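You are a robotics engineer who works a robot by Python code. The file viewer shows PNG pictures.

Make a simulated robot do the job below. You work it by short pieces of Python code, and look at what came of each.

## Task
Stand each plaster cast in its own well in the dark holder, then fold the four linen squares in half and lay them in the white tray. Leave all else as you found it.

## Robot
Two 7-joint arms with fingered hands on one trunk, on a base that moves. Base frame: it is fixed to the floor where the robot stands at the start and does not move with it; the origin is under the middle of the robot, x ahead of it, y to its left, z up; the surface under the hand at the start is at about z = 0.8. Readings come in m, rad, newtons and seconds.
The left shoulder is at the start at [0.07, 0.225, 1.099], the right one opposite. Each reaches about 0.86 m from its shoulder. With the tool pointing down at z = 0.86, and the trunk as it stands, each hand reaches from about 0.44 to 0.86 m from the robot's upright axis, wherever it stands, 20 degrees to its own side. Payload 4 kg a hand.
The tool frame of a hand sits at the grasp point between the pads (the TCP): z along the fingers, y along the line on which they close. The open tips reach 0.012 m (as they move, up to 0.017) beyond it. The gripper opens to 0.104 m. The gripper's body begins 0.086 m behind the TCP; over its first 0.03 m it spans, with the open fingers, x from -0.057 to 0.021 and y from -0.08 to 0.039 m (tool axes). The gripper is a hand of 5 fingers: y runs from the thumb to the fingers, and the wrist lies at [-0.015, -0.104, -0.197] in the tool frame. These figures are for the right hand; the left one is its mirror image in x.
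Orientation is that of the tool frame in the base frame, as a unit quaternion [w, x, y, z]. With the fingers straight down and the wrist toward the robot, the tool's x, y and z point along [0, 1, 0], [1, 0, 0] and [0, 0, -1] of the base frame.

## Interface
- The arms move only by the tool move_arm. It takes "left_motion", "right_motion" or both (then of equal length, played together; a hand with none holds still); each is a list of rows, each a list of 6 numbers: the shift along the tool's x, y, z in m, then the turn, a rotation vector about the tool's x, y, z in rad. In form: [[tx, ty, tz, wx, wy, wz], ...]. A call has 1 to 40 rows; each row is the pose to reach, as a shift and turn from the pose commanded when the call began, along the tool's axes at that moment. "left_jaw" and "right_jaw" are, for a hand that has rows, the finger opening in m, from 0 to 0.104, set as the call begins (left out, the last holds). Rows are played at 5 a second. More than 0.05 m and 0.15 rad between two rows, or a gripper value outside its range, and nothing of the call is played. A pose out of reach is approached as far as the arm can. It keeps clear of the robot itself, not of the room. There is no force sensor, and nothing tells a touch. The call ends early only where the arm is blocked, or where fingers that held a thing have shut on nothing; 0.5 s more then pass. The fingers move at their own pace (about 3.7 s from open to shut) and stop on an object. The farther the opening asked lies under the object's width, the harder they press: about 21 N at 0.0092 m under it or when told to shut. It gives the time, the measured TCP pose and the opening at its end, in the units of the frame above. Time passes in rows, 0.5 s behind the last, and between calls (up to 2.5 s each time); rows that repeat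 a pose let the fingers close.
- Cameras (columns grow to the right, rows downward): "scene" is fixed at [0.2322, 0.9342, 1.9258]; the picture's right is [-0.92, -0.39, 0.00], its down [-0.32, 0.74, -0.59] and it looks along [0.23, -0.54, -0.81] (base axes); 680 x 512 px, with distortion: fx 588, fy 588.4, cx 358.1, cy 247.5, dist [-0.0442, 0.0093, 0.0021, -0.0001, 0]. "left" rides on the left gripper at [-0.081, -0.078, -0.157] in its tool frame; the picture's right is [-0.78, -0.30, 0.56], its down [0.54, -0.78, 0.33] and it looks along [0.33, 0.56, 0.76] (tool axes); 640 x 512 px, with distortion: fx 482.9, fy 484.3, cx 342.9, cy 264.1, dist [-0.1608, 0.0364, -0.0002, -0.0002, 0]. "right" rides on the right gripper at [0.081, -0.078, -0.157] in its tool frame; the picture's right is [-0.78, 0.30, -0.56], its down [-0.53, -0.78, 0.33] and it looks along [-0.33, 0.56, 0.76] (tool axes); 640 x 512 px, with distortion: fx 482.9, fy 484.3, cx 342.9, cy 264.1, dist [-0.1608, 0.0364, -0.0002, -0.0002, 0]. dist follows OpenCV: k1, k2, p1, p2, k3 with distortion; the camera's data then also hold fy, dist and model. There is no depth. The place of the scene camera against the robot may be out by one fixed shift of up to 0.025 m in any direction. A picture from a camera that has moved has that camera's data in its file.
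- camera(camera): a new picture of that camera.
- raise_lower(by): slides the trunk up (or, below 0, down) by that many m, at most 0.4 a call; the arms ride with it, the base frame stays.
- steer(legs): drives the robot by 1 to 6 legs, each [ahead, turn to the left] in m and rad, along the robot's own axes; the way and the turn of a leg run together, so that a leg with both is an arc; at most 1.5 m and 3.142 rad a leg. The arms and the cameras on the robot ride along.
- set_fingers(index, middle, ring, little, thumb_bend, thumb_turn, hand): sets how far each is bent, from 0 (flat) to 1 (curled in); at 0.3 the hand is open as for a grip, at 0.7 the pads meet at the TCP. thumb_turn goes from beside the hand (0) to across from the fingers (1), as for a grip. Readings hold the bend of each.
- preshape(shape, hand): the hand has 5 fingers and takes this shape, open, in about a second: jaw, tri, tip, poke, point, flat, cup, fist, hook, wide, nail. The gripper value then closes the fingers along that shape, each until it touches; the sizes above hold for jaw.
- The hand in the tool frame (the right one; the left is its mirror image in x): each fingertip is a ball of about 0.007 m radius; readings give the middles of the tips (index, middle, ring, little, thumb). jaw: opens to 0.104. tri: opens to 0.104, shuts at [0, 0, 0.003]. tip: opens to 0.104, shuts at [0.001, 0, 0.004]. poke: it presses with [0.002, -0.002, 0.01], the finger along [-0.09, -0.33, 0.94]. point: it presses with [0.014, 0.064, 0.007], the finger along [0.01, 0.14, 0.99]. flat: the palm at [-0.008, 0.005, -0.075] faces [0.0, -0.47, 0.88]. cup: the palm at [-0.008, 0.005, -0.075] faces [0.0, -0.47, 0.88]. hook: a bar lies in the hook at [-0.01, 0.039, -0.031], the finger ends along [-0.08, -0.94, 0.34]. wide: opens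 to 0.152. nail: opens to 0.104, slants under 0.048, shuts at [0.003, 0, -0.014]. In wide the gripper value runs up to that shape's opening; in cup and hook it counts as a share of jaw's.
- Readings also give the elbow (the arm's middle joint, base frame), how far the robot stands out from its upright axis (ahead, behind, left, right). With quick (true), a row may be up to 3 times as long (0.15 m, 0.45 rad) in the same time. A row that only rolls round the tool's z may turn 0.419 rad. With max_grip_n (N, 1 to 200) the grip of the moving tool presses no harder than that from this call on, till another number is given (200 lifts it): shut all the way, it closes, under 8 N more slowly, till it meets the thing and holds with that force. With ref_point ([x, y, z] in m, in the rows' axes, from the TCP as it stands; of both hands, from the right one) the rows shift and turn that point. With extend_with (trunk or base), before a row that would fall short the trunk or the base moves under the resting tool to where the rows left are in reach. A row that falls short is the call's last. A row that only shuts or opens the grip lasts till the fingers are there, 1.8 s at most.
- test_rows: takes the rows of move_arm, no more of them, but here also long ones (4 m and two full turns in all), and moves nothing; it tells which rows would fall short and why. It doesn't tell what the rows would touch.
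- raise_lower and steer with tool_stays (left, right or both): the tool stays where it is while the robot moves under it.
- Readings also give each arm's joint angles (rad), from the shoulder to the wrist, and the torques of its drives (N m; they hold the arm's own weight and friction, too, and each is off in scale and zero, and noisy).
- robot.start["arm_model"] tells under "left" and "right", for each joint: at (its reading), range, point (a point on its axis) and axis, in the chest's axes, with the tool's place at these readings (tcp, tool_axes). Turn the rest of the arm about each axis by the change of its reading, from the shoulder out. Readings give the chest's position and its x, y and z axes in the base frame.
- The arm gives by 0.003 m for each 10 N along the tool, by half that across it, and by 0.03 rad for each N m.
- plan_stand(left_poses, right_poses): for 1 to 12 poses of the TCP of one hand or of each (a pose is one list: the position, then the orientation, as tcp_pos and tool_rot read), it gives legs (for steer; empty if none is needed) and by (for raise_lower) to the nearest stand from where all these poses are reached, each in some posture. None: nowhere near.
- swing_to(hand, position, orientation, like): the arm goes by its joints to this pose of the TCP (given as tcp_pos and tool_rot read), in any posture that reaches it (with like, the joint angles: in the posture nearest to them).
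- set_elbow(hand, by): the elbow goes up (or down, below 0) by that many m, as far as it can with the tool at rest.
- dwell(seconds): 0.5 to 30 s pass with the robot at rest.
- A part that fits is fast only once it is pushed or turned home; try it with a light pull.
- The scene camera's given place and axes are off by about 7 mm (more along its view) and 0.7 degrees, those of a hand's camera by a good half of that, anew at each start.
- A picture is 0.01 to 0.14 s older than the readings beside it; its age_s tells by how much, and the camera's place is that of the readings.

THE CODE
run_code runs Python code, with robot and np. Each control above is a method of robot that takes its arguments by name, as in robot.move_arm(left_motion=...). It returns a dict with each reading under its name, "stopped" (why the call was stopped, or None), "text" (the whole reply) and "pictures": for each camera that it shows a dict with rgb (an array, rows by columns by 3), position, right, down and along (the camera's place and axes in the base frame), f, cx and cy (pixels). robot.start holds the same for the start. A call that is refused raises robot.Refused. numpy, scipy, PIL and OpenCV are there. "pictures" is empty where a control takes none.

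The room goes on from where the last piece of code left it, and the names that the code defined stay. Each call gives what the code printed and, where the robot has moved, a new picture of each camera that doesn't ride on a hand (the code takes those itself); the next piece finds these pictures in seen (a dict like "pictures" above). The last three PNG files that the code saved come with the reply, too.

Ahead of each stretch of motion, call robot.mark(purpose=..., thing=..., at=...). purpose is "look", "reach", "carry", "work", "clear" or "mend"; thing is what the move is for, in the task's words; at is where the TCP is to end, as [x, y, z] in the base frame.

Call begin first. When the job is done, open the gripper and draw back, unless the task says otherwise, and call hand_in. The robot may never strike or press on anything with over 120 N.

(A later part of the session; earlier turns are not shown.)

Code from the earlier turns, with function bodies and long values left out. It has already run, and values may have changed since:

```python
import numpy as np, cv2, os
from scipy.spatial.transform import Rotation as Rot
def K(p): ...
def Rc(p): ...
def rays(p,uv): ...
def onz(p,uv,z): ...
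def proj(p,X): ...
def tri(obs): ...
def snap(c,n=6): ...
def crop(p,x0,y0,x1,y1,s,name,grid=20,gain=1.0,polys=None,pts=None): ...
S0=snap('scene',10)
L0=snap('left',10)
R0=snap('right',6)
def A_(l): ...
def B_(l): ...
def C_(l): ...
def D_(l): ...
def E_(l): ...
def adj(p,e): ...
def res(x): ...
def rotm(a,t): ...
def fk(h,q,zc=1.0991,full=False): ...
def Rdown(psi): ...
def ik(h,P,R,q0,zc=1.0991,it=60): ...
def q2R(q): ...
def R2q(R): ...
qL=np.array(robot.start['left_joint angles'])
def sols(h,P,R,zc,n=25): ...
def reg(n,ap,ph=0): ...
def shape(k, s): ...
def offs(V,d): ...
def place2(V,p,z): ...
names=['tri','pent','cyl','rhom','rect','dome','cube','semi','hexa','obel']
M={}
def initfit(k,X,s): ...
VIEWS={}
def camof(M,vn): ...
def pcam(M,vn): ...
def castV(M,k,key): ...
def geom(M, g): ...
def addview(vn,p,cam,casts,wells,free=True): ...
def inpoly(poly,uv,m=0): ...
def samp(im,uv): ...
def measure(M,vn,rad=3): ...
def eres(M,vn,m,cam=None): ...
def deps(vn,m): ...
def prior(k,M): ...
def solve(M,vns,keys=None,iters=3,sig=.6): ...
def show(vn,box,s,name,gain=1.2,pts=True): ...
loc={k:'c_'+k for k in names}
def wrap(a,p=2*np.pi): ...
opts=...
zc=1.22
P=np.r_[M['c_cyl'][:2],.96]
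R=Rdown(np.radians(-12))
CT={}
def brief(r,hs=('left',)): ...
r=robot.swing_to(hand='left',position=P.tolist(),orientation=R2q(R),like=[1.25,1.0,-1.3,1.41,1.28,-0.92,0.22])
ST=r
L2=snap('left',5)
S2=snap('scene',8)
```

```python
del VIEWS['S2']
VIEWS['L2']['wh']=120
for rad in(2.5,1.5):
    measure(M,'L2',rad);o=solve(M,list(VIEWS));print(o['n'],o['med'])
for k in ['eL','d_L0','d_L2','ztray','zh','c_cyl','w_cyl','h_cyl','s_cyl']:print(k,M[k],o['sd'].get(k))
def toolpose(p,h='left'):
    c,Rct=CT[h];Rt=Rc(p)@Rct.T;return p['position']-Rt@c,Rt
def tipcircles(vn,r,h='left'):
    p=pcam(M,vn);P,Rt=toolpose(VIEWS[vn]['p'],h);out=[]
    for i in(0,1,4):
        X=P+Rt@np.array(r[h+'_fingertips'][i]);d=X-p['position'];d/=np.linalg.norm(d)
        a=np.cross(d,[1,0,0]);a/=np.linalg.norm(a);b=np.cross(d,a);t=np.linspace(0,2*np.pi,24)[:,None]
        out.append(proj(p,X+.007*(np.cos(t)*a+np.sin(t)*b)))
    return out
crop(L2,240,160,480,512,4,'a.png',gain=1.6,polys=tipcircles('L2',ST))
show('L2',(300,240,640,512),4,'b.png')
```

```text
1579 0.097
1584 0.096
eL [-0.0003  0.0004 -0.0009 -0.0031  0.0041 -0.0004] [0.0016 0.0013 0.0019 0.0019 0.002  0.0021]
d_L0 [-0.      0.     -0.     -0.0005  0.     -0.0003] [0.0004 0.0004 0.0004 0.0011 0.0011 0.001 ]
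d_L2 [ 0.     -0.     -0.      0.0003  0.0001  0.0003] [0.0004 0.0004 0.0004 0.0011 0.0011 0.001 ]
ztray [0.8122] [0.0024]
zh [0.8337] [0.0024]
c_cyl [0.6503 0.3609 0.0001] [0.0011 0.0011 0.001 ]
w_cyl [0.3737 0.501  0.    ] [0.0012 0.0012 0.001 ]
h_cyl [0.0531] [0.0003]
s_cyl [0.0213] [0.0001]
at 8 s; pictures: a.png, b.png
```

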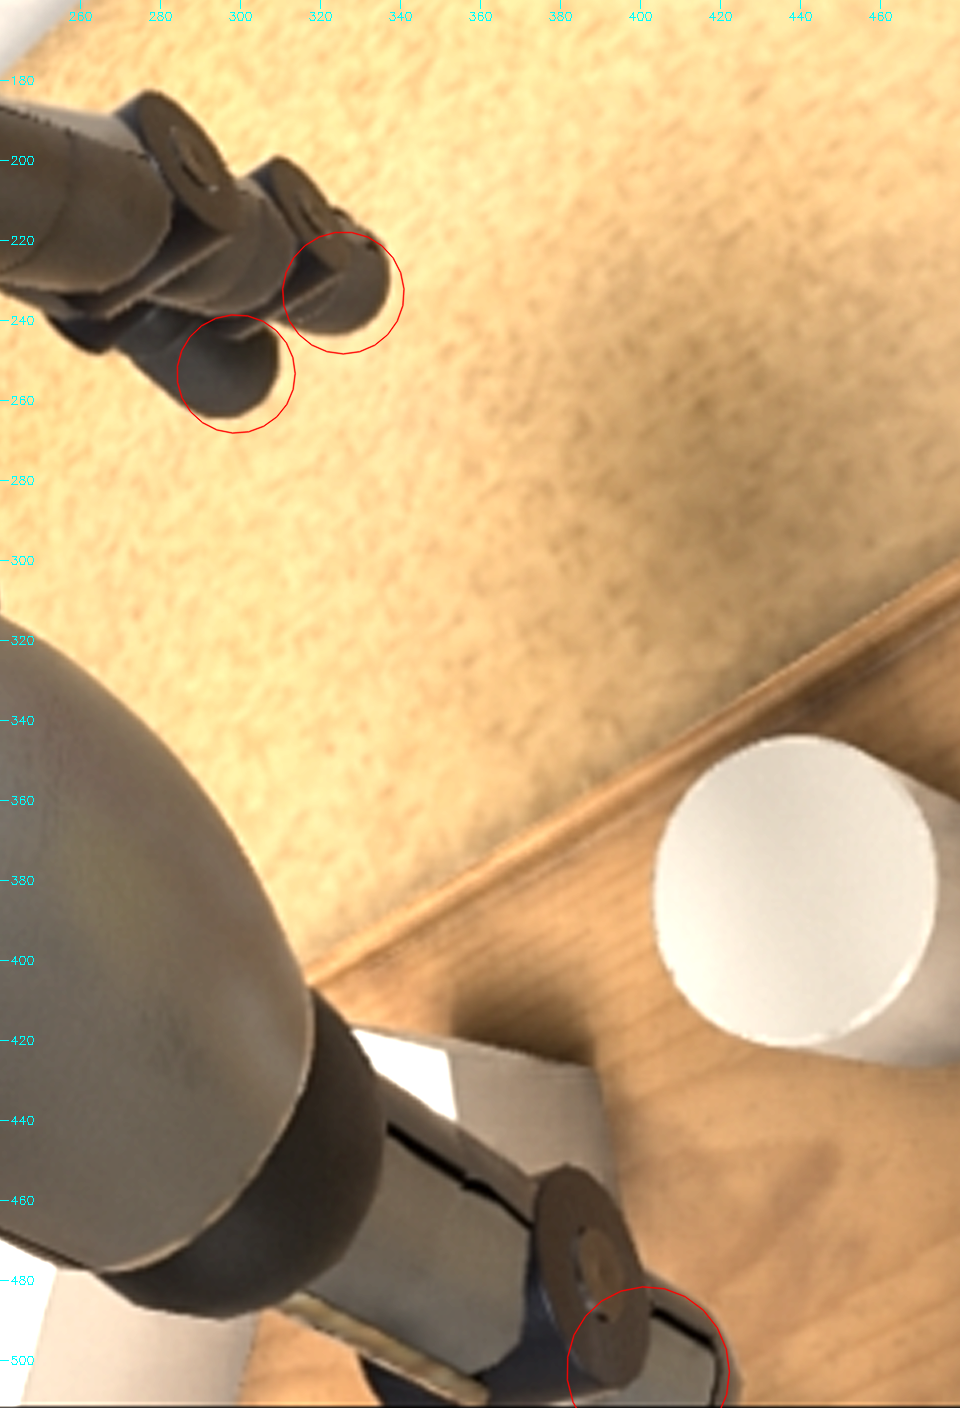

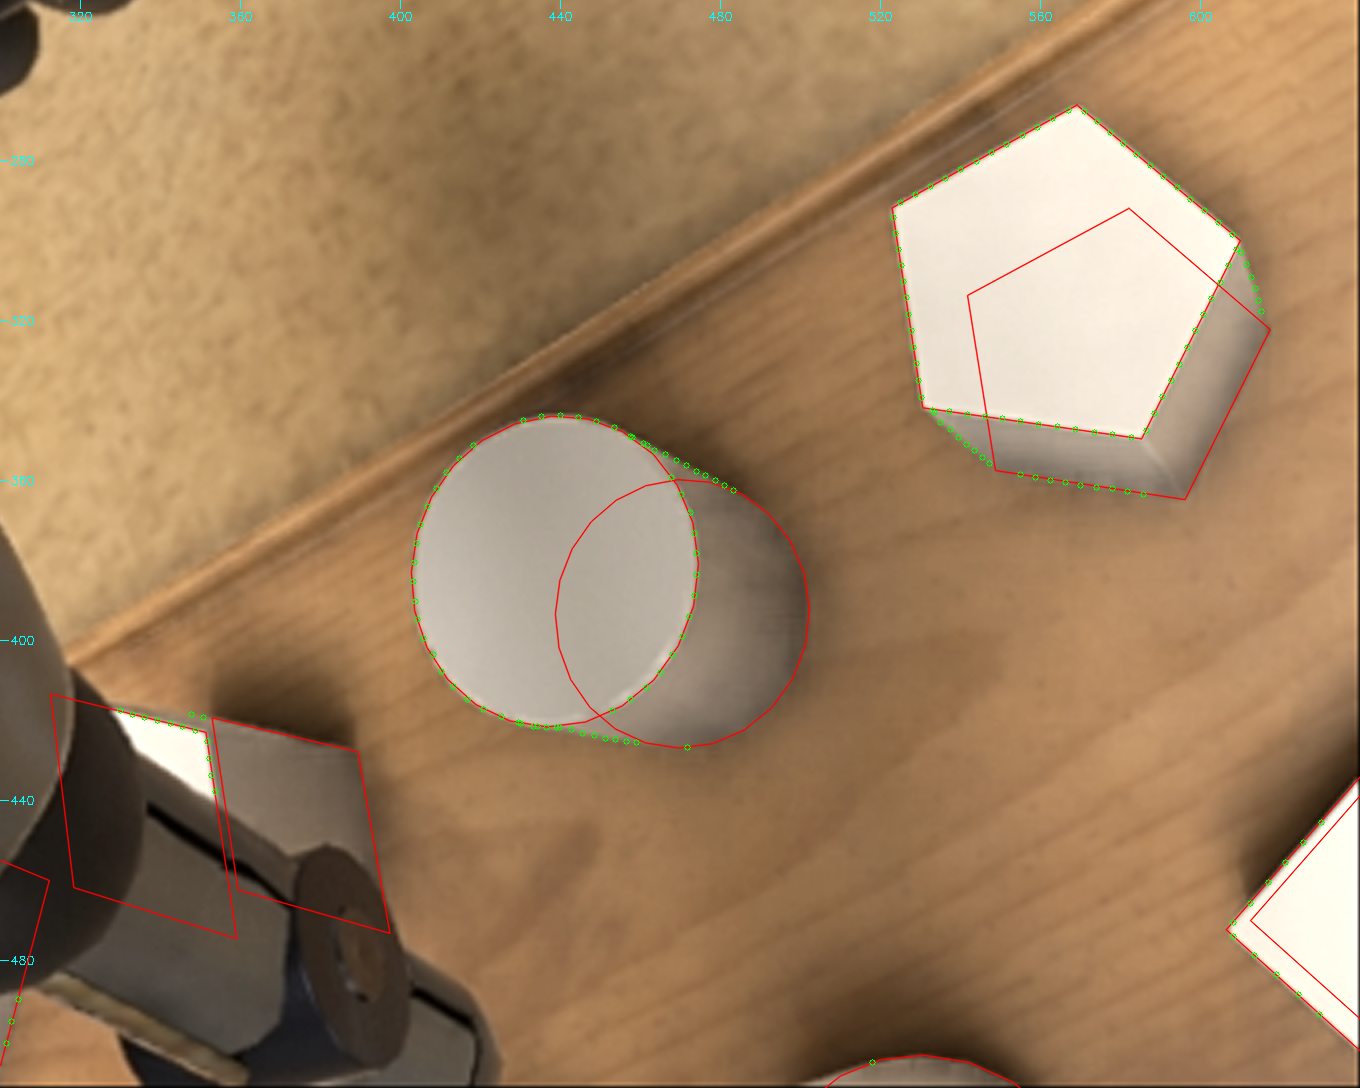

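```python
CMD={'left':(P.copy(),R.copy()),'right':(np.array(ST['right_tcp_pos']),q2R(ST['right_tool_rot']))}
from scipy.spatial.transform import Slerp
def rows_from(h,poses):
    P0,R0_=CMD[h];return [np.r_[R0_.T@(p-P0),Rot.from_matrix(R0_.T@R).as_rotvec()].tolist() for p,R in poses]
def path(h,wps,v=.04,w=.12,blend=.025,nmin=2,start=None,n=None):
    # smooth path through waypoints [(P,R)...], eased at both ends
    pts=[start or CMD[h]]+[(np.array(p,float),R) for p,R in wps]
    Ps=np.array([p for p,R in pts]);Rs=Rot.from_matrix(np.array([R for p,R in pts]))
    d=np.array([max(np.linalg.norm(Ps[i+1]-Ps[i])/v,(Rs[i].inv()*Rs[i+1]).magnitude()/w,1e-4) for i in range(len(pts)-1)])
    s=np.r_[0,np.cumsum(d)];T=s[-1];sl=Slerp(s,Rs)
    n=n or max(nmin,int(np.ceil(T+1.5)))
    a=min(1.5,n/2);vv=T/(n-a);out=[]
    for t in range(1,n+1):
        u=vv*t*t/(2*a) if t<a else (T-vv*(n-t)**2/(2*a) if t>n-a else vv*(t-a/2))
        u=min(max(u,0),T);b=min(blend/v,u,T-u);us=np.clip(u+np.linspace(-b,b,9),0,T)
        out.append((np.array([np.interp(us,s,Ps[:,i]).mean() for i in range(3)]),sl(us).mean().as_matrix()))
    return out
def play(poses=None,h='left',jaw=None,both=None,**kw):
    global ST
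    d=both or {h:poses};a={}
    for hh,ps in d.items():
        a[hh+'_motion']=rows_from(hh,ps)
        j=jaw.get(hh) if isinstance(jaw,dict) else jaw
        if j is not None:a[hh+'_jaw']=float(j)
    r=robot.move_arm(**a,**kw);ST=r
    for hh,ps in d.items():
        CMD[hh]=ps[-1]
        if r['stopped']:CMD[hh]=(np.array(r[hh+'_tcp_pos']),q2R(r[hh+'_tool_rot']))
    brief(r,tuple(d))
    if r['stopped']:print(r['text'][:600]);raise RuntimeError('stopped')
    return r
def hold(h,n=1):return [CMD[h]]*n
def test(poses,h='left'):
    r=robot.test_rows(**{h+'_motion':rows_from(h,poses)});return r['text']
def mark(purpose,thing,at):robot.mark(purpose=purpose,thing=thing,at=[round(float(v),4) for v in at])
k='cyl';G=np.r_[M['c_cyl'][:2],M['ztray'][0]+M['h_cyl'][0]-.008]
ps=path('left',[(G,R)],v=.018);print(len(ps),test(ps))
mark('reach','plaster cast (cylinder)',G)
play(ps,jaw=.062)
L3=snap('left',4);addview('L3',L3,'L',loc,names);VIEWS['L3']['wh']=90;ST3=ST
crop(L3,200,160,640,512,3,'a.png',gain=1.4,polys=tipcircles('L3',ST)+[proj(pcam(M,'L3'),X) for X in castV(M,'cyl','c_cyl')])
S3=snap('scene',4);crop(S3,220,220,360,340,7,'b.png',gain=1.6)
```

```text
8 every row is in reach
left fingertips at the last pose, as now bent (base frame): [[0.705, 0.341, 0.854], [0.71, 0.357, 0.853], [0.649, 0.387, 0.912], [0.65, 0.398, 0.919], [0.592, 0.373, 0.855]]
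t 9.6 left [0.6505, 0.361, 0.8569] psi -11.9 z [-0.    -0.003 -1.   ] gap 0.0615 q [ 1.05  0.93 -1.26  1.28  1.2  -0.74  0.18] chest 1.2183 STOP: None
    tips [[-0.0088, 0.0381, 0.0043], [0.0074, 0.0381, 0.0046], [0.0001, -0.0393, 0.0024]] tq [15.94, 4.38, 7.93, 4.33, -0.34, 0.9, 0.19]
at 10 s; pictures: scene, a.png, b.png
```

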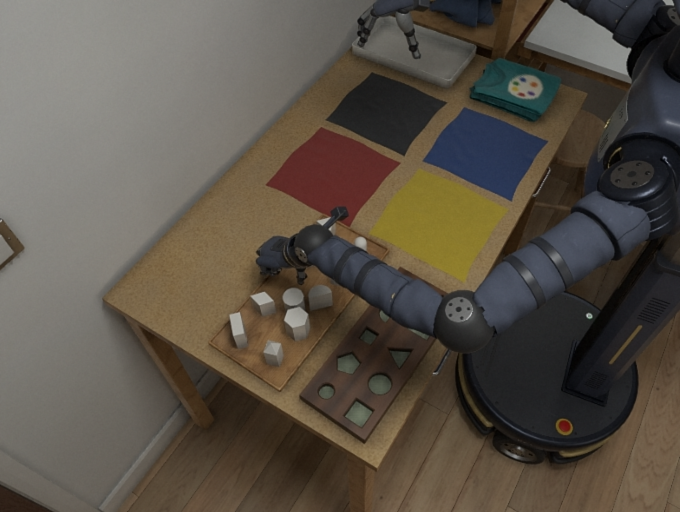

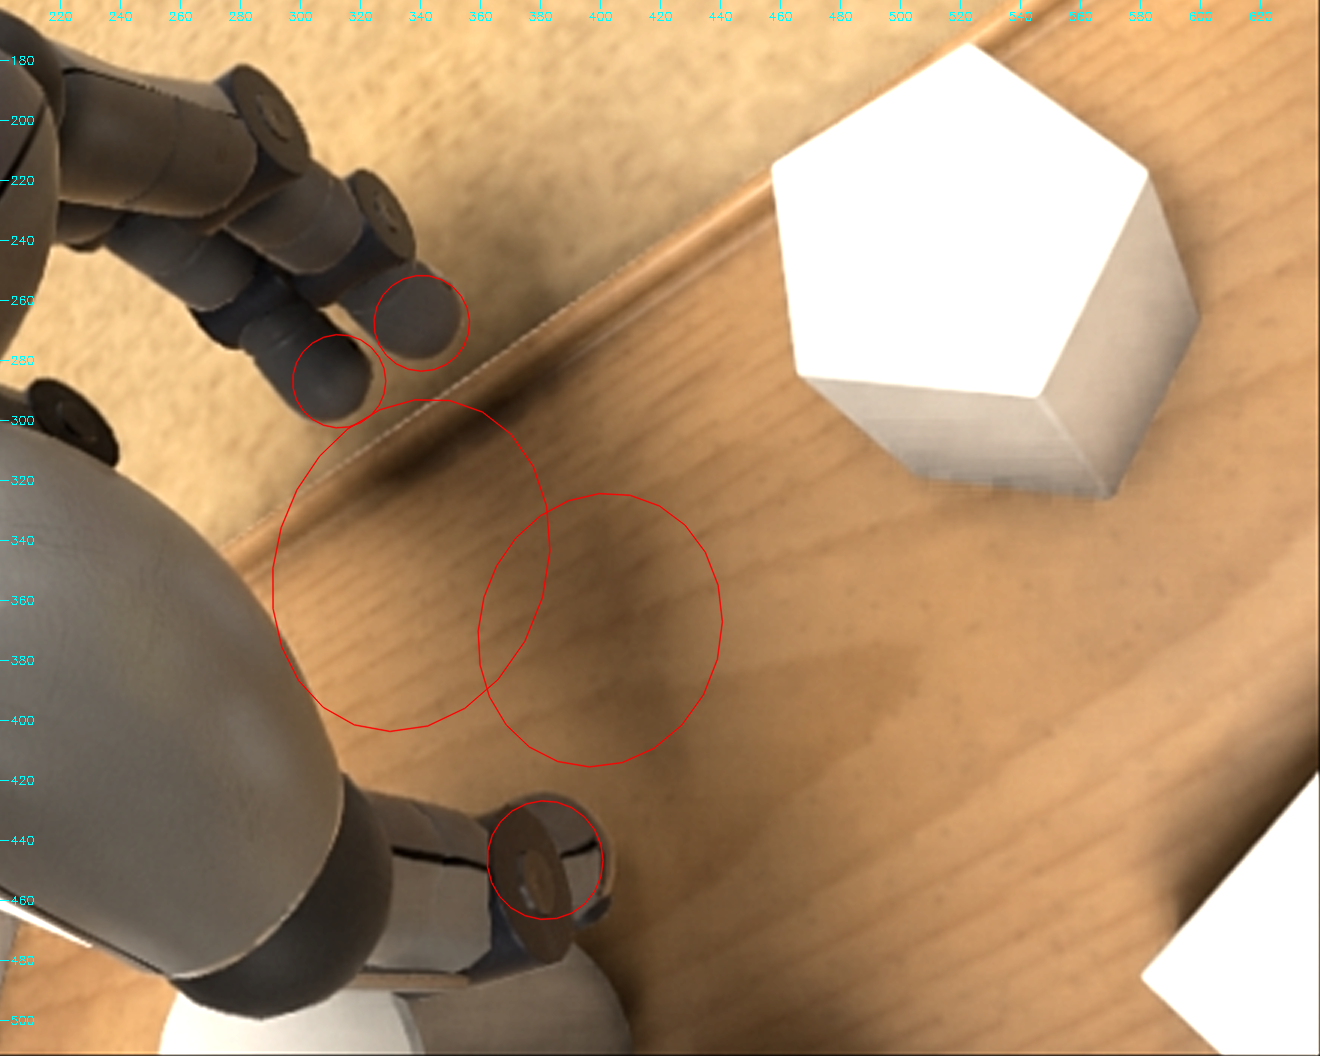

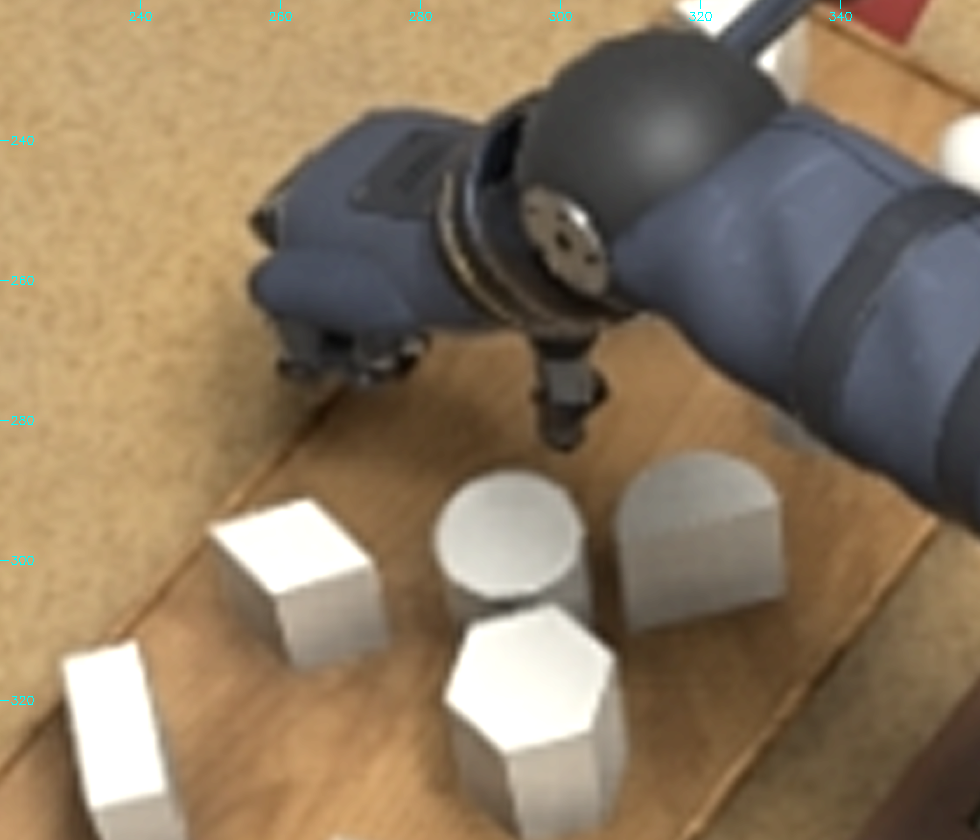

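```python
S4=snap('scene',10)
print('scene change since last picture',np.abs(S4['f32']-S3['f32'])[200:460,200:480].max())
Sa=adj(S0,M['eS'])
X=onz(Sa,[np.array([510,535])/7+[220,220]],M['ztray'][0]+M['h_cyl'][0])[0];print(X)
M['c_cyl2']=np.r_[X[:2],0];loc['cyl']='c_cyl2'
VIEWS['L3']['casts']=dict(loc)
addview('S4',S4,'S',loc,names);VIEWS['S4']['wh']=80
for rad in(2.5,1.5):
    measure(M,'L3',rad);measure(M,'S4',rad);o=solve(M,list(VIEWS));print(o['n'],o['med'])
for vn in('L3','S4'):
    print(vn,[(m['g'][0],m['g'][1],len(m['i']),round(float(np.median(abs(eres(M,vn,m)))),2)) for m in VIEWS[vn]['meas']])
for k in M:
    if k[0] in 'cwez':print(k,M[k])
show('S4',(200,200,470,450),5,'a.png',pts=False,gain=1.5);show('L3',(0,0,640,512),2,'b.png',pts=False)
```

```text
scene change since last picture 2.6000004
[0.6045 0.4107 0.8653]
1890 0.095
1885 0.094
L3 [('top', 'pent', 60, 0.06), ('bot', 'pent', 12, 0.29), ('vert', 'pent', 24, 0.45), ('top', 'cyl', 4, 0.13), ('top', 'rhom', 10, 0.03), ('bot', 'rect', 5, 0.2), ('vert', 'rect', 3, 0.44)]
S4 [('top', 'tri', 7, 0.1), ('bot', 'tri', 1, 0.13), ('vert', 'tri', 2, 0.13), ('top', 'cyl', 20, 0.16), ('vert', 'cyl', 2, 0.26), ('top', 'rhom', 18, 0.09), ('bot', 'rhom', 4, 0.17), ('vert', 'rhom', 4, 0.18), ('top', 'rect', 20, 0.07), ('bot', 'rect', 3, 0.16), ('vert', 'rect', 8, 0.23), ('vert', 'dome', 2, 0.07), ('top', 'semi', 7, 0.09), ('bot', 'semi', 2, 0.12), ('vert', 'semi', 4, 0.03), ('top', 'hexa', 16, 0.11), ('bot', 'hexa', 7, 0.15), ('vert', 'hexa', 6, 0.09), ('bot', 'obel', 6, 0.11), ('vert', 'obel', 6, 0.05), ('flo', 'tri', 2, 0.01), ('flo', 'pent', 7, 0.07), ('flo', 'cyl', 9, 0.07), ('flo', 'dome', 8, 0.04), ('flo', 'cube', 12, 0.04)]
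c_pent [ 0.6373  0.2848 -0.2471]
c_cube [0.5488 0.3007 1.7361]
c_hexa [ 0.5765  0.4539 -1.9124]
c_rhom [ 0.6648  0.438  -2.9672]
c_rect [0.6786 0.5146 0.6921]
c_tri [ 0.6231  0.2081 -0.8718]
c_semi [0.5639 0.3759 2.262 ]
c_cyl [0.651  0.3613 0.0001]
c_dome [0.5351 0.2239 0.    ]
c_obel [0.5902 0.5307 0.1684]
w_pent [0.4485 0.4863 2.9401]
w_obel [ 0.4343  0.4159 -0.1981]
w_tri [ 0.36    0.4309 -1.2446]
w_rect [ 0.3458  0.3605 -1.7701]
w_dome [0.4626 0.5568 0.    ]
w_cyl [0.3742 0.5014 0.    ]
w_cube [ 0.3883  0.5718 -0.1947]
w_semi [0.422  0.3451 2.9438]
w_rhom [ 0.4059  0.275  -0.1931]
w_hexa [ 0.3301  0.2901 -0.2   ]
ztray [0.8117]
zh [0.8334]
wd [0.0139]
clr [0.0014]
chw [0.0019]
chh [0.0013]
eS [-0.0009  0.0058  0.0162 -0.0094 -0.0024 -0.0045]
eL [-0.0009  0.0002 -0.0004 -0.003   0.0047 -0.0007]
eR [ 0.0007  0.0003 -0.0005 -0.0009  0.0022 -0.001 ]
c_cyl2 [ 0.6055  0.4112 -0.0336]
at 10 s; pictures: a.png, b.png
```

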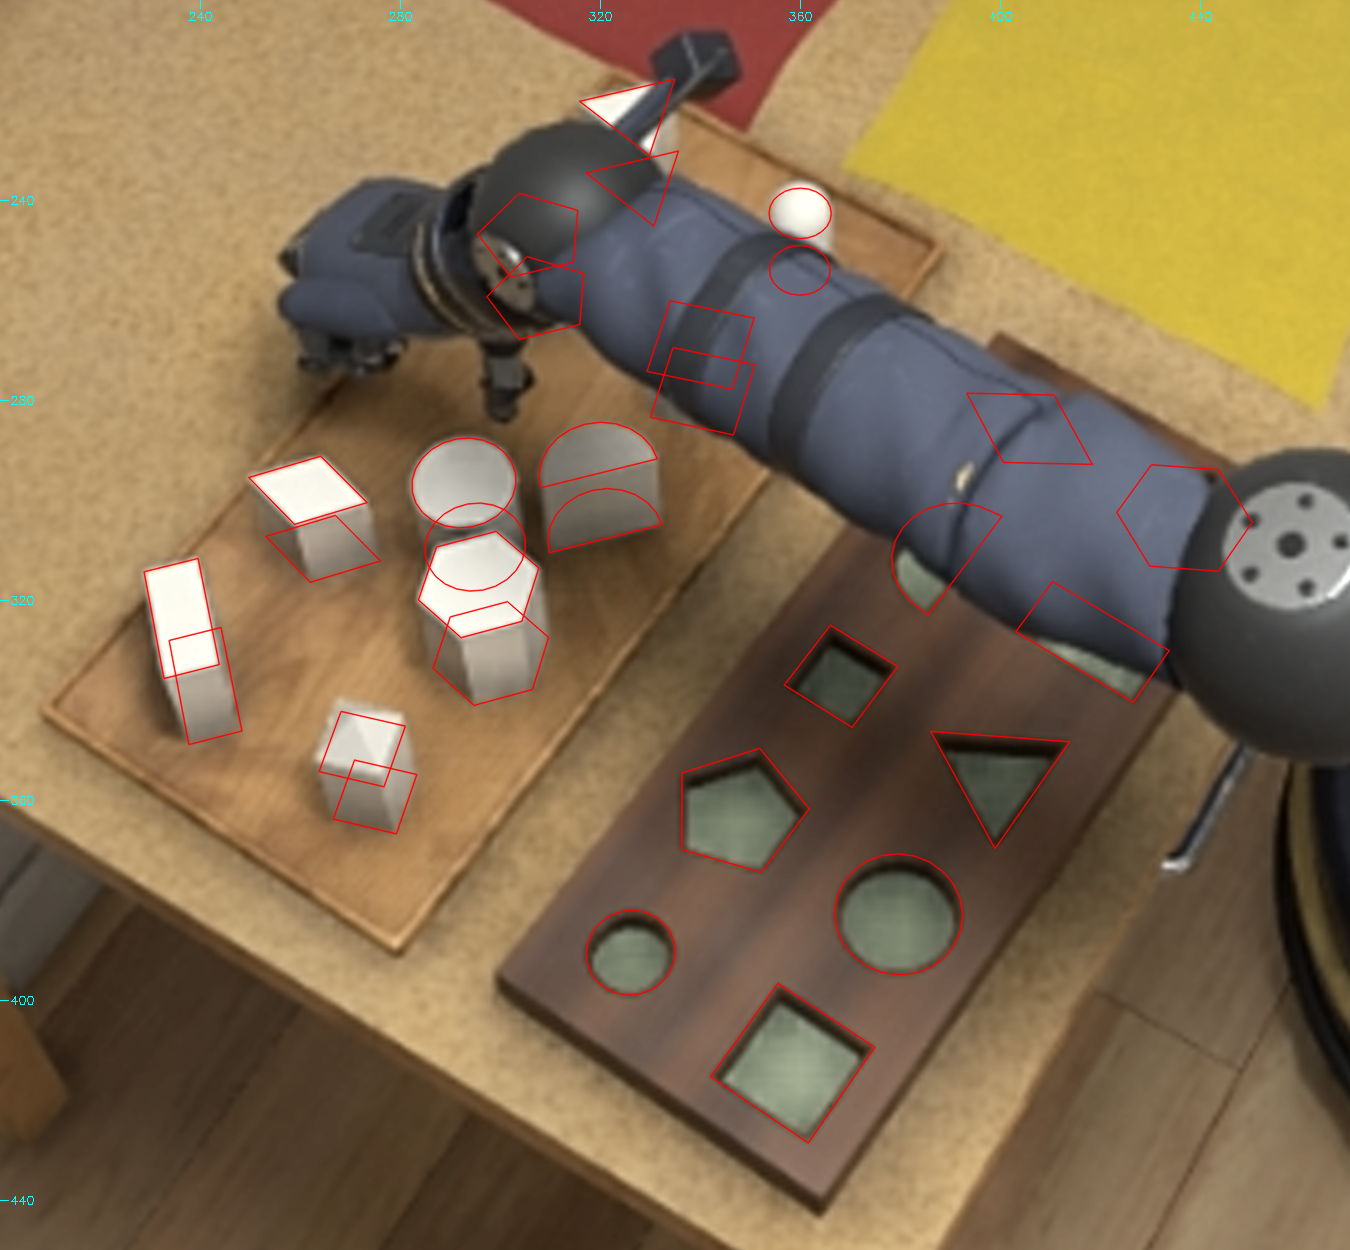

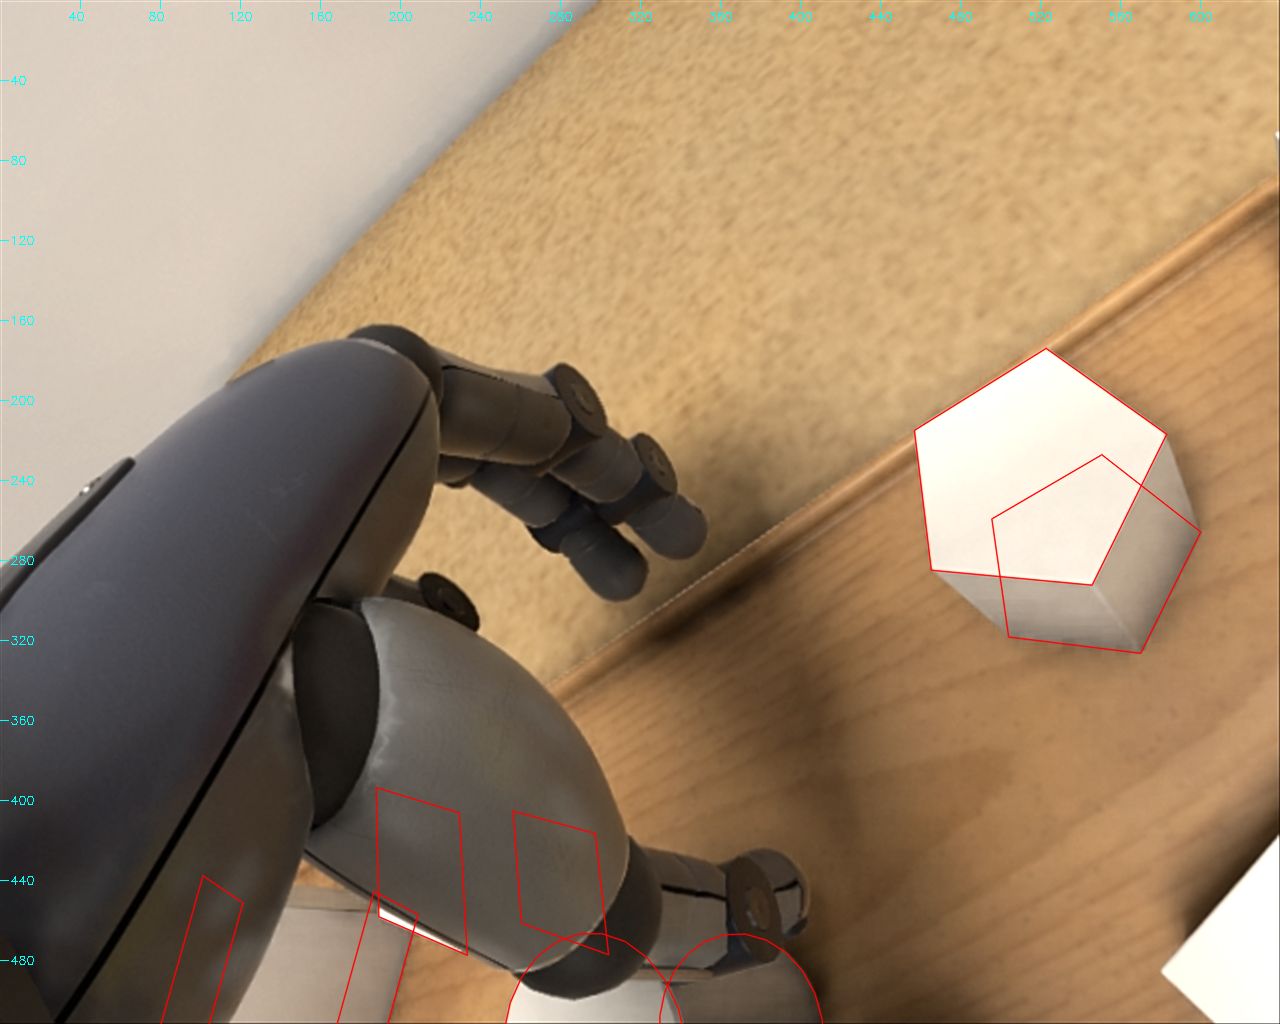

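```python
def prism_dist(T,B,X):
    V=T[:,:2];A=V[None];E=(np.roll(V,-1,0)-V)[None];D=X[:,None,:2]-A
    t=np.clip((D*E).sum(2)/(E*E).sum(2),0,1);d=np.linalg.norm(D-t[...,None]*E,axis=2).min(1)
    ins=((E[...,0]*D[...,1]-E[...,1]*D[...,0])>0).all(1);d=np.where(ins,0,d)
    return np.hypot(d,np.maximum(X[:,2]-T[:,2].max(),0))
def fingerballs(g):
    out=[]
    for u in np.linspace(0,.045,7):
        for x in(-.0085,.0085):out.append([x,g/2+.008+u*.6,.004-u,.007+min(u,.02)*.1])
        out.append([0,-g/2-.008-u*.45,.003-u,.008+min(u,.02)*.12])
    return np.array(out)
def clearance(P,psi,g,others):
    b=fingerballs(g);X=P+b[:,:3]@Rdown(psi).T;o={}
    for k,key in others.items():
        T,B=castV(M,k,key)
        if k in('dome','obel'):T=T+[0,0,.008]
        o[k]=(prism_dist(T,B,X)-b[:,3]).min()
    if not o:return 99,None
    k=min(o,key=o.get);return round(o[k]*1000,1),k
for k in names:M['p_'+k]=M['w_'+k].copy()
# grasp: local angle of tool y in the cast frame, centre offset (tool x, y), width, depth of TCP under the top
def grasp(k,a):
    V=shape(k,M['s_'+k]);u=np.array([np.cos(a),np.sin(a)]);xo=0
    y=V@u;lo,hi=y.min(),y.max();x=V@np.array([-u[1],u[0]])
    if k=='rhom':
        xo=.65*x[y>hi-1e-3].mean()
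    if k in('pent','tri') and (y>hi-1e-3).sum()==1:hi-= .0046 if k=='pent' else .0077
    if k=='dome':hi-=.0018
    if k=='cyl':hi-=.0013
    return xo,(lo+hi)/2,hi-lo
def gpose(k,key,psi,dz=.008):
    p=M[key];xo,yo,w=grasp(k,psi-p[2]);R=Rdown(psi)
    z0=M['ztray'][0] if key[0]=='c' else M['zh'][0]-M['wd'][0]
    return np.r_[p[:2],z0+M['h_'+k][0]-dz]+R@[xo,yo,0],w
def normals(k):
    V=shape(k,M['s_'+k]);E=np.roll(V,-1,0)-V;a=np.arctan2(-E[:,0],E[:,1])
    if k=='semi':a=np.array([0.])
    return np.r_[a,a+np.pi]
def snapsi(k,key,deg):
    if k in('cyl','dome'):return np.radians(deg)
    d=wrap(normals(k)+M[key][2]-np.radians(deg));return np.radians(deg)+d[np.argmin(abs(d))]
plan=[('pent',22,-11),('cube',9,-11),('semi',-50,-11),('cyl',-45,-45),('hexa',-50,-71),('rhom',-47,-68),('tri',-50,-71),('rect',39,78),('obel',9,-11),('dome',-15,-30)]
def evalplan(plan):
    l=dict(loc)
    for k,a,b in plan:
        key=l.pop(k);pa=snapsi(k,key,a);pb=snapsi(k,'p_'+k,b)
        G,w=gpose(k,key,pa);G2,w2=gpose(k,'p_'+k,pb)
        print('%5s %6.1f %6.1f w %.4f %.4f'%(k,np.degrees(pa),np.degrees(pb),w,w2),'pick',clearance(G,pa,w+.014,l),'place',clearance(G2,pb,w+.010,l))
        l[k]='p_'+k
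evalplan(plan)
```

```text
pent   21.8  -11.5 w 0.0385 0.0385 pick (np.float64(26.5), 'cube') place (np.float64(48.2), 'hexa')
 cube    9.5  -11.2 w 0.0378 0.0378 pick (np.float64(43.4), 'semi') place (np.float64(40.6), 'pent')
 semi  -50.4  -11.3 w 0.0248 0.0248 pick (np.float64(25.6), 'cyl') place (np.float64(106.1), 'dome')
  cyl  -45.0  -45.0 w 0.0415 0.0413 pick (np.float64(-9.8), 'hexa') place (np.float64(10.0), 'pent')
 hexa  -49.6  -71.5 w 0.0429 0.0429 pick (np.float64(22.8), 'rhom') place (np.float64(77.2), 'semi')
 rhom  -47.0  -68.0 w 0.0281 0.0281 pick (np.float64(36.3), 'rect') place (np.float64(6.1), 'semi')
  tri  -50.0  -71.3 w 0.0386 0.0386 pick (np.float64(37.6), 'dome') place (np.float64(9.2), 'cyl')
 rect   39.7   78.6 w 0.0220 0.0220 pick (np.float64(45.7), 'obel') place (np.float64(6.9), 'hexa')
 obel    9.6  -11.4 w 0.0267 0.0267 pick (np.float64(73.4), 'pent') place (np.float64(3.3), 'tri')
 dome  -15.0  -30.0 w 0.0256 0.0256 pick (np.float64(58.7), 'rhom') place (np.float64(17.7), 'cube')
at 10 s; pictures: none, as the robot has not moved
```

```python
opts=dict(tri=[(-50.3,-71.4),(69.7,48.6)],pent=[(21.8,-11.6),(-14.2,-47.6)],rect=[(39.4,78.5)],
 rhom=[(-46.9,-67.8),(66.7,45.8)],cube=[(9.3,-11.4)],obel=[(9.3,-11.4)],hexa=[(10.4,-71.4),(-49.6,-71.4)],semi=[(-50.4,-11.5)],cyl=[(-15,-15),(-15,-50),(10,30),(-45,-45)],dome=[(-15,-30),(0,-50),(10,20)])
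CL={}
for k in names:
    for i,(a,b) in enumerate(opts[k]):
        pa=snapsi(k,loc[k],a);pb=snapsi(k,'p_'+k,b);G,w=gpose(k,loc[k],pa);G2,_=gpose(k,'p_'+k,pb)
        for k2 in names:
            if k2!=k:CL[k,i,k2]=(clearance(G,pa,w+.016,{k2:loc[k2]})[0],clearance(G2,pb,w+.010,{k2:'p_'+k2})[0])
from functools import lru_cache
@lru_cache(None)
def best(done):
    if len(done)==10:return 99,()
    o=[]
    for k in names:
        if k in done or (not done and k!='pent'):continue
        cs=[min(CL[k,i,k2][1 if k2 in done else 0] for k2 in names if k2!=k) for i in range(len(opts[k]))]
        i=int(np.argmax(np.minimum(cs,14)));b,seq=best(done|{k});o.append((min(b,cs[i]),((k,)+opts[k][i],)+seq))
    return max(o,key=lambda t:t[0])
b,plan=best(frozenset());print(b);evalplan(plan)
print()
evalplan([('pent',22,-11),('cube',9,-11),('obel',9,-11),('rhom',-47,-68),('semi',-50,-11),('tri',-50,-71),('rect',39,78),('hexa',-50,-71),('cyl',-45,-50),('dome',-15,-45)])
```

```text
13.6
 pent   21.8  -11.5 w 0.0385 0.0385 pick (np.float64(26.5), 'cube') place (np.float64(48.2), 'hexa')
 rhom  -47.0  -68.0 w 0.0281 0.0281 pick (np.float64(33.5), 'hexa') place (np.float64(81.7), 'dome')
 cube    9.5  -11.2 w 0.0378 0.0378 pick (np.float64(43.4), 'semi') place (np.float64(40.6), 'pent')
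 dome  -15.0  -30.0 w 0.0256 0.0256 pick (np.float64(18.5), 'tri') place (np.float64(17.7), 'cube')
 semi  -50.4  -11.3 w 0.0248 0.0248 pick (np.float64(25.6), 'cyl') place (np.float64(47.1), 'rhom')
 rect   39.7   78.6 w 0.0220 0.0220 pick (np.float64(45.7), 'obel') place (np.float64(49.2), 'semi')
 hexa   10.4  -71.5 w 0.0429 0.0429 pick (np.float64(13.3), 'cyl') place (np.float64(15.0), 'rect')
 obel    9.6  -11.4 w 0.0267 0.0267 pick (np.float64(64.7), 'dome') place (np.float64(37.9), 'pent')
  tri  -50.0  -71.3 w 0.0386 0.0386 pick (np.float64(130.3), 'cyl') place (np.float64(13.7), 'rect')
  cyl   10.0   30.0 w 0.0416 0.0413 pick (np.float64(95.9), 'obel') place (np.float64(13.6), 'pent')

 pent   21.8  -11.5 w 0.0385 0.0385 pick (np.float64(26.5), 'cube') place (np.float64(48.2), 'hexa')
 cube    9.5  -11.2 w 0.0378 0.0378 pick (np.float64(43.4), 'semi') place (np.float64(40.6), 'pent')
 obel    9.6  -11.4 w 0.0267 0.0267 pick (np.float64(8.0), 'rect') place (np.float64(37.9), 'pent')
 rhom  -47.0  -68.0 w 0.0281 0.0281 pick (np.float64(33.5), 'hexa') place (np.float64(81.7), 'dome')
 semi  -50.4  -11.3 w 0.0248 0.0248 pick (np.float64(25.6), 'cyl') place (np.float64(44.9), 'obel')
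  tri  -50.0  -71.3 w 0.0386 0.0386 pick (np.float64(37.6), 'dome') place (np.float64(31.5), 'obel')
 rect   39.7   78.6 w 0.0220 0.0220 pick (np.float64(48.8), 'hexa') place (np.float64(10.2), 'tri')
 hexa  -49.6  -71.5 w 0.0429 0.0429 pick (np.float64(-7.0), 'cyl') place (np.float64(15.0), 'rect')
  cyl  -45.0  -50.0 w 0.0415 0.0417 pick (np.float64(92.7), 'pent') place (np.float64(12.1), 'pent')
 dome  -15.0  -45.0 w 0.0256 0.0256 pick (np.float64(58.7), 'rhom') place (np.float64(19.8), 'pent')
at 10 s; pictures: none, as the robot has not moved
```

```python
PLAN=dict(pent=(22,-11),rhom=(-47,-68),cube=(9,-11),dome=(-15,-30),semi=(-50,-11),rect=(39,78),obel=(9,-11),tri=(-50,-71),cyl=(20,30),hexa=(-50,-71))
evalplan([(k,)+v for k,v in PLAN.items()])
NAME=dict(pent='pentagon',rhom='rhombus',cube='cube',dome='round-topped',semi='half-round',rect='oblong',obel='pointed',tri='triangle',cyl='cylinder',hexa='hexagon')
NV=[4];GR={}
def look(casts,wells,n=4,wh=90):
    NV[0]+=1;vn='L%d'%NV[0];addview(vn,snap('left',n),'L',casts,wells);VIEWS[vn]['wh']=wh;VIEWS[vn]['st']=ST;return vn
def fitall():
    o=solve(M,list(VIEWS),iters=2);print('fit',o['n'],o['med'],'eL',M['eL'],'sd',o['sd']['eL'],'z',M['ztray'],M['zh']);return o
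def rep(vn,k=None):
    print(vn,[(m['g'][0],m['g'][1],len(m['i']),round(float(np.median(abs(eres(M,vn,m)))),2)) for m in VIEWS[vn]['meas'] if k is None or m['g'][1]==k])
def freewells():return [k for k in names if loc.get(k,'c')[0]!='p']
def approach(k,pre=None,zs=.905,extra=.018,dz=.008):
    pa=snapsi(k,loc[k],PLAN[k][0]);G,w=gpose(k,loc[k],pa,dz);R=Rdown(pa);P0,R0_=CMD['left']
    wps=[(np.r_[P0[:2],zs],R0_),(np.r_[G[:2],zs],R),(G,R)]
    ps=path('left',wps,v=.035,w=.12,blend=.018);t=test(ps)
    if not t.startswith('every'):print(t);raise RuntimeError
    mark('reach','plaster cast (%s)'%NAME[k],G);play(ps,jaw=w+extra);GR[k]=(G,pa,w)
    vn=look(loc,freewells());measure(M,vn,3);rep(vn);return vn
vn=approach('pent');fitall();print(GR['pent'],gpose('pent',loc['pent'],GR['pent'][1]))
show(vn,(200,160,640,512),3,'a.png')
```

```text
pent   21.8  -11.5 w 0.0385 0.0385 pick (np.float64(26.5), 'cube') place (np.float64(48.2), 'hexa')
 rhom  -47.0  -68.0 w 0.0281 0.0281 pick (np.float64(33.5), 'hexa') place (np.float64(81.7), 'dome')
 cube    9.5  -11.2 w 0.0378 0.0378 pick (np.float64(43.4), 'semi') place (np.float64(40.6), 'pent')
 dome  -15.0  -30.0 w 0.0256 0.0256 pick (np.float64(18.5), 'tri') place (np.float64(17.7), 'cube')
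 semi  -50.4  -11.3 w 0.0248 0.0248 pick (np.float64(25.6), 'cyl') place (np.float64(47.1), 'rhom')
 rect   39.7   78.6 w 0.0220 0.0220 pick (np.float64(45.7), 'obel') place (np.float64(49.2), 'semi')
 obel    9.6  -11.4 w 0.0267 0.0267 pick (np.float64(39.5), 'hexa') place (np.float64(37.9), 'pent')
  tri  -50.0  -71.3 w 0.0386 0.0386 pick (np.float64(130.3), 'cyl') place (np.float64(13.7), 'rect')
  cyl   20.0   30.0 w 0.0417 0.0413 pick (np.float64(24.3), 'hexa') place (np.float64(13.6), 'pent')
 hexa  -49.6  -71.5 w 0.0429 0.0429 pick (np.float64(65.7), 'pent') place (np.float64(15.0), 'rect')
t 12.0 left [0.6367, 0.2845, 0.8522] psi 21.8 z [-0.003  0.002 -1.   ] gap 0.0561 q [ 1.06  0.78 -1.32  1.5   0.61 -1.17  1.25] chest 1.2186 STOP: None
    tips [[-0.0094, 0.0351, 0.0035], [0.0088, 0.0356, 0.0037], [0.0005, -0.0357, 0.0028]] tq [16.83, 3.56, 7.37, 4.46, -0.83, 0.39, 0.18]
L5 [('top', 'tri', 11, 1.1), ('bot', 'tri', 5, 2.5), ('top', 'pent', 8, 1.61), ('bot', 'pent', 1, 0.75), ('vert', 'pent', 12, 2.7), ('top', 'cyl', 7, 1.35), ('bot', 'cyl', 4, 1.03), ('vert', 'cyl', 4, 1.95), ('top', 'semi', 13, 2.18), ('vert', 'semi', 4, 2.41)]
fit 1954 0.098 eL [-0.0019  0.0003  0.0004 -0.0026  0.0046 -0.0004] sd [0.0014 0.0011 0.0018 0.0016 0.0014 0.0017] z [0.8113] [0.8332]
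(array([0.6373, 0.2847, 0.8524]), np.float64(0.3812198531426455), np.float64(0.03850554088602866)) (array([0.6384, 0.2856, 0.8522]), np.float64(0.03856561983761305))
at 12 s; pictures: scene, a.png
```

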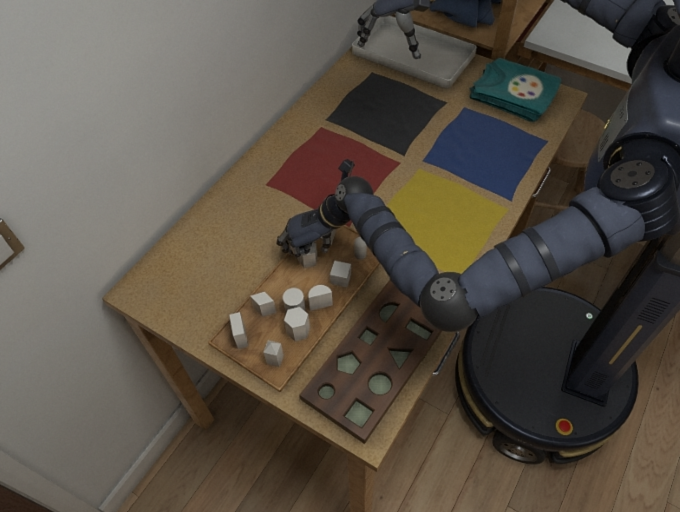

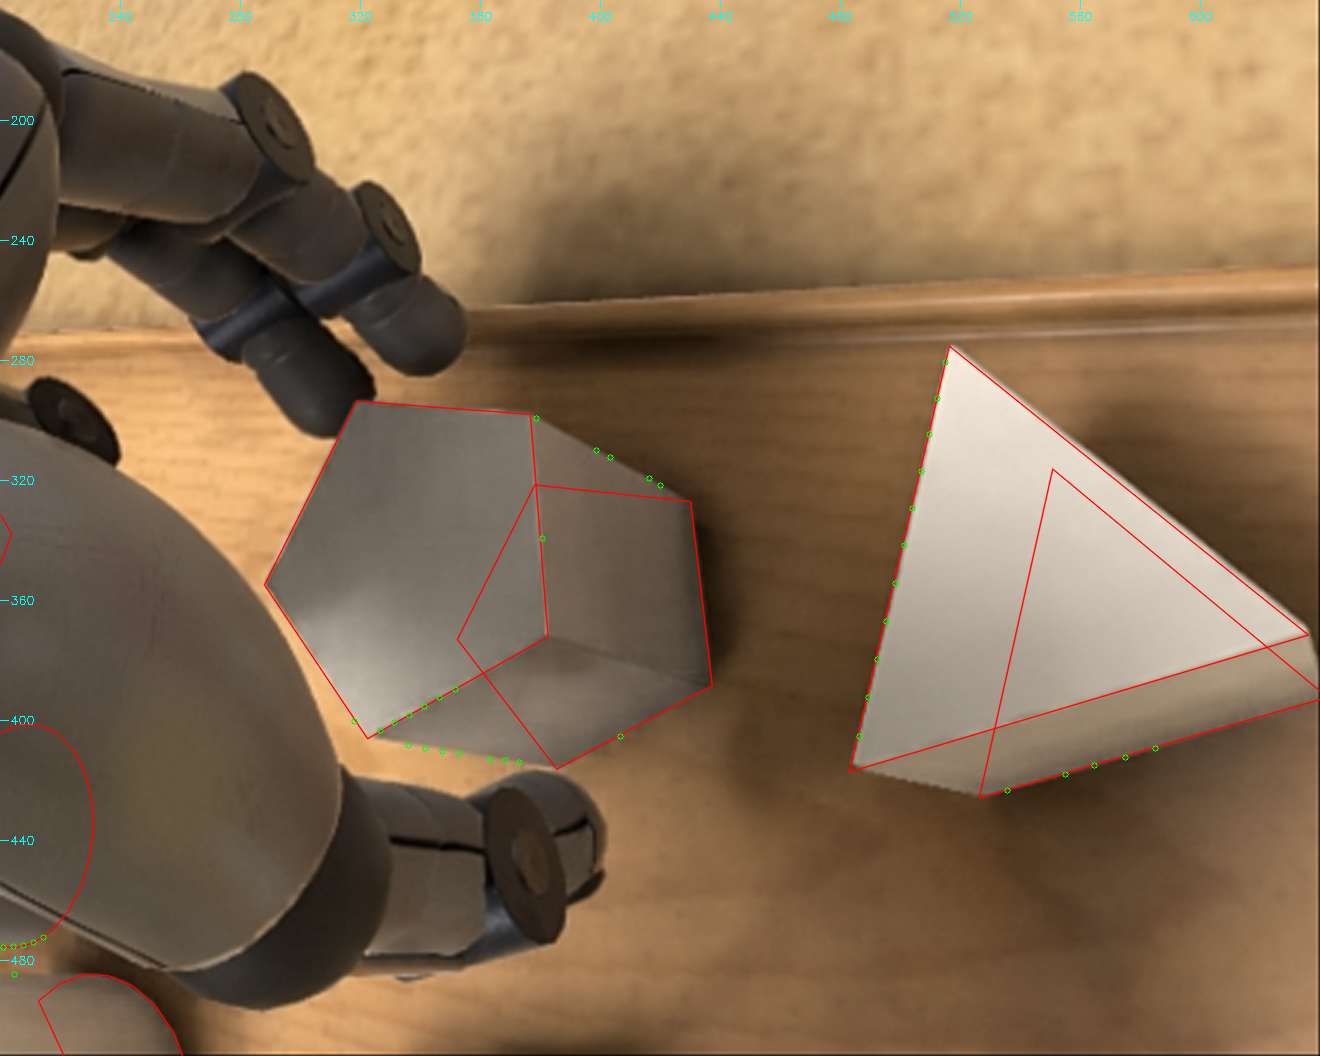

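```python
def measure2(M,vn,k,key,rad=4):
    # colour edges of one cast, also in shadow
    v=VIEWS[vn];p=pcam(M,vn);C=p['position'];im=v['im'];H,W=im.shape[:2]
    T,B=castV(M,k,key);n=len(T);N=np.cross(np.roll(B,-1,0)-B,T-B);N/=np.linalg.norm(N,axis=1)[:,None]
    vw=C-(B+np.roll(B,-1,0))/2;cs=(N*vw).sum(1)/np.linalg.norm(vw,axis=1);fr=cs>0
    E=np.roll(T,-1,0)-T;E/=np.linalg.norm(E,axis=1)[:,None];sharp=(E*np.roll(E,1,0)).sum(1)<.8
    jobs=[]
    if k not in('dome','obel'):jobs.append(('top',[(i,1,not fr[i]) for i in range(n) if abs(cs[i])>.04 or not fr[i]]))
    if key[0]!='p':jobs.append(('bot',[(i,1,True) for i in range(n) if cs[i]>.06]))
    jobs.append(('vert',[(i,-1 if fr[i] else 1,True) for i in range(n) if fr[i]!=fr[i-1]]+[(i,1,False) for i in range(n) if min(cs[i],cs[i-1])>.1 and sharp[i]]))
    P,Rt=toolpose(v['p']);fm=[]
    for i,rr in((0,.0085),(4,.011)):
        tp=np.array(v['st']['left_fingertips'][i]);sg=1 if i==0 else -1
        for u in np.linspace(0,.05,8):
            X=P+Rt@(tp+[0,sg*u*(.6 if i==0 else .25),-u]);fm.append((proj(p,X)[0],(rr+(u*.2 if i==4 else 0))*483/((X-C)@p['along'])))
    out=[]
    for t,idx in jobs:
        g=(t,k,key);A,Bq=geom(M,g);Ps=[];Ns=[];I=[];SI=[]
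        for i,sg,sil in idx:
            L=np.linalg.norm(np.diff(proj(p,[A[i],Bq[i]]),axis=0))
            if n>8 and t!='vert' and L<20:ts=np.array([.2,.5,.8]) if L>8 else np.array([.5])
            elif L<10:continue
            else:ts=np.linspace(4/L,1-4/L,int(np.clip(L/4,2,18)))
            X=A[i]+ts[:,None]*(Bq[i]-A[i]);u=proj(p,X);d=proj(p,X+1e-4*(Bq[i]-A[i]))-u;d/=np.linalg.norm(d,axis=1)[:,None]
            Ps.append(u);Ns.append(sg*np.c_[-d[:,1],d[:,0]]);I+=[i]*len(u);SI+=[sil]*len(u)
        if not Ps:continue
        u=np.vstack(Ps);nn=np.vstack(Ns);I=np.array(I);SI=np.array(SI);tt=np.c_[nn[:,1],-nn[:,0]]
        ok=(u[:,0]>6)&(u[:,0]<W-7)&(u[:,1]>6)&(u[:,1]<H-7)
        for c,rr in fm:ok&=np.linalg.norm(u-c,axis=1)>rr
        s=np.arange(-rad-3,rad+3.01,.25);c=np.mean([samp(im,u[:,None]+s[None,:,None]*nn[:,None]+o*tt[:,None]) for o in(-1.5,0,1.5)],0)
        df=c[:,:-6]-c[:,6:];lum=df.mean(2);gr=np.sqrt(lum**2+2*((df-lum[...,None])**2).sum(2));sm=s[3:-3]
        j=(gr*np.exp(-.5*(sm/(1.2*rad))**2))[:,7:-7].argmax(1)+7;ar=np.arange(len(u));g0=gr[ar,j]
        w=np.stack([np.clip(gr[ar,j+d]-.5*g0,0,None) for d in range(-6,7)],1);off=sm[j]+.25*(w@np.arange(-6,7))/np.maximum(w.sum(1),1e-6)
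        ci=c[ar,np.clip(j+3-9,0,len(s)-1)];co=c[ar,np.clip(j+3+9,0,len(s)-1)]
        ok&=(j>7)&(j<gr.shape[1]-8)&(g0>2.5)&(ci[:,2]>.58*ci[:,0])&(ci[:,0]>45)
        ok&=np.where(SI,True,co[:,2]>.58*co[:,0])
        if ok.sum()==0:continue
        um=(u+off[:,None]*nn)[ok];d=rays(v['p'],um)@v['R']
        out.append(dict(g=g,i=I[ok],d=d/d[:,2:],uv=um,w=.6))
    v['meas']=[m for m in v['meas'] if not(m['g'][1]==k and m['g'][0] in('top','bot','vert'))]+out
for rad in(3,2):
    measure(M,vn,rad)
    for k in('pent','tri'):measure2(M,vn,k,loc[k],rad)
    fitall()
rep(vn);show(vn,(200,160,640,512),3,'a.png')
def heldfit(k,vn,key,rads=(7,4,2.5,2)):
    for rad in rads:
        measure2(M,vn,k,key,rad);o=solve(M,[vn],keys=[key],iters=4)
    rep(vn,k);return o['sd'][key]
def g6(k,key):
    p=M[key];return np.r_[p,M['ztray'][0],0,0]
def inhand(k,vn,key):
    p=M[key];Rk=Rot.from_rotvec([p[4],p[5],0]).as_matrix()@Rot.from_rotvec([0,0,p[2]]).as_matrix();P,Rt=toolpose(VIEWS[vn]['p'])
    return Rt.T@(np.array([p[0],p[1],p[3]])-P),Rt.T@Rk
def grip(k,n=10):
    mark('reach','plaster cast (%s)'%NAME[k],CMD['left'][0])
    play(hold('left'),jaw=0,max_grip_n=n)
grip('pent')
l=dict(loc);l['pent']='g_pent0';M['g_pent0']=g6('pent',loc['pent'])
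vn=look(l,[]);sd=heldfit('pent',vn,'g_pent0');print(M['g_pent0'],sd,M['c_pent'],inhand('pent',vn,'g_pent0'))
show(vn,(200,160,640,512),3,'b.png',gain=1.6)
```

```text
fit 2125 0.1 eL [-0.0023  0.0003  0.0008 -0.0017  0.0048 -0.0008] sd [0.0014 0.0011 0.0018 0.0015 0.0014 0.0017] z [0.8113] [0.833]
fit 2127 0.1 eL [-0.0024  0.0002  0.0009 -0.0016  0.0048 -0.0007] sd [0.0014 0.0011 0.0018 0.0015 0.0014 0.0017] z [0.8113] [0.833]
L5 [('top', 'cyl', 6, 0.04), ('bot', 'cyl', 3, 0.1), ('vert', 'cyl', 4, 0.11), ('top', 'semi', 13, 0.16), ('vert', 'semi', 5, 0.58), ('top', 'pent', 75, 0.13), ('bot', 'pent', 27, 0.11), ('vert', 'pent', 29, 0.49), ('top', 'tri', 52, 0.13), ('bot', 'tri', 17, 0.18), ('vert', 'tri', 11, 0.44)]
t 13.7 left [0.6368, 0.2847, 0.8519] psi 21.8 z [-0.004  0.001 -1.   ] gap 0.033 q [ 1.06  0.78 -1.32  1.5   0.61 -1.17  1.25] chest 1.2185 STOP: None
    tips [[-0.0086, 0.0229, 0.004], [0.0092, 0.0231, 0.0047], [0.0001, -0.0256, 0.0035]] tq [17.32, 2.85, 7.97, 4.7, -0.83, 0.43, 0.18]
L6 [('top', 'pent', 41, 0.17), ('bot', 'pent', 24, 0.06), ('vert', 'pent', 23, 0.08)]
[ 0.636   0.2844 -0.2385  0.8114 -0.0058  0.011 ] [0.0002 0.0002 0.0061 0.0004 0.0033 0.0044] [ 0.639   0.2859 -0.2484] (array([-0.    , -0.0008,  0.0405]), array([[-0.5778,  0.8162,  0.0046],
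       [ 0.8162,  0.5777,  0.0096],
       [ 0.0052,  0.0093, -0.9999]]))
at 14 s; pictures: scene, a.png, b.png
```

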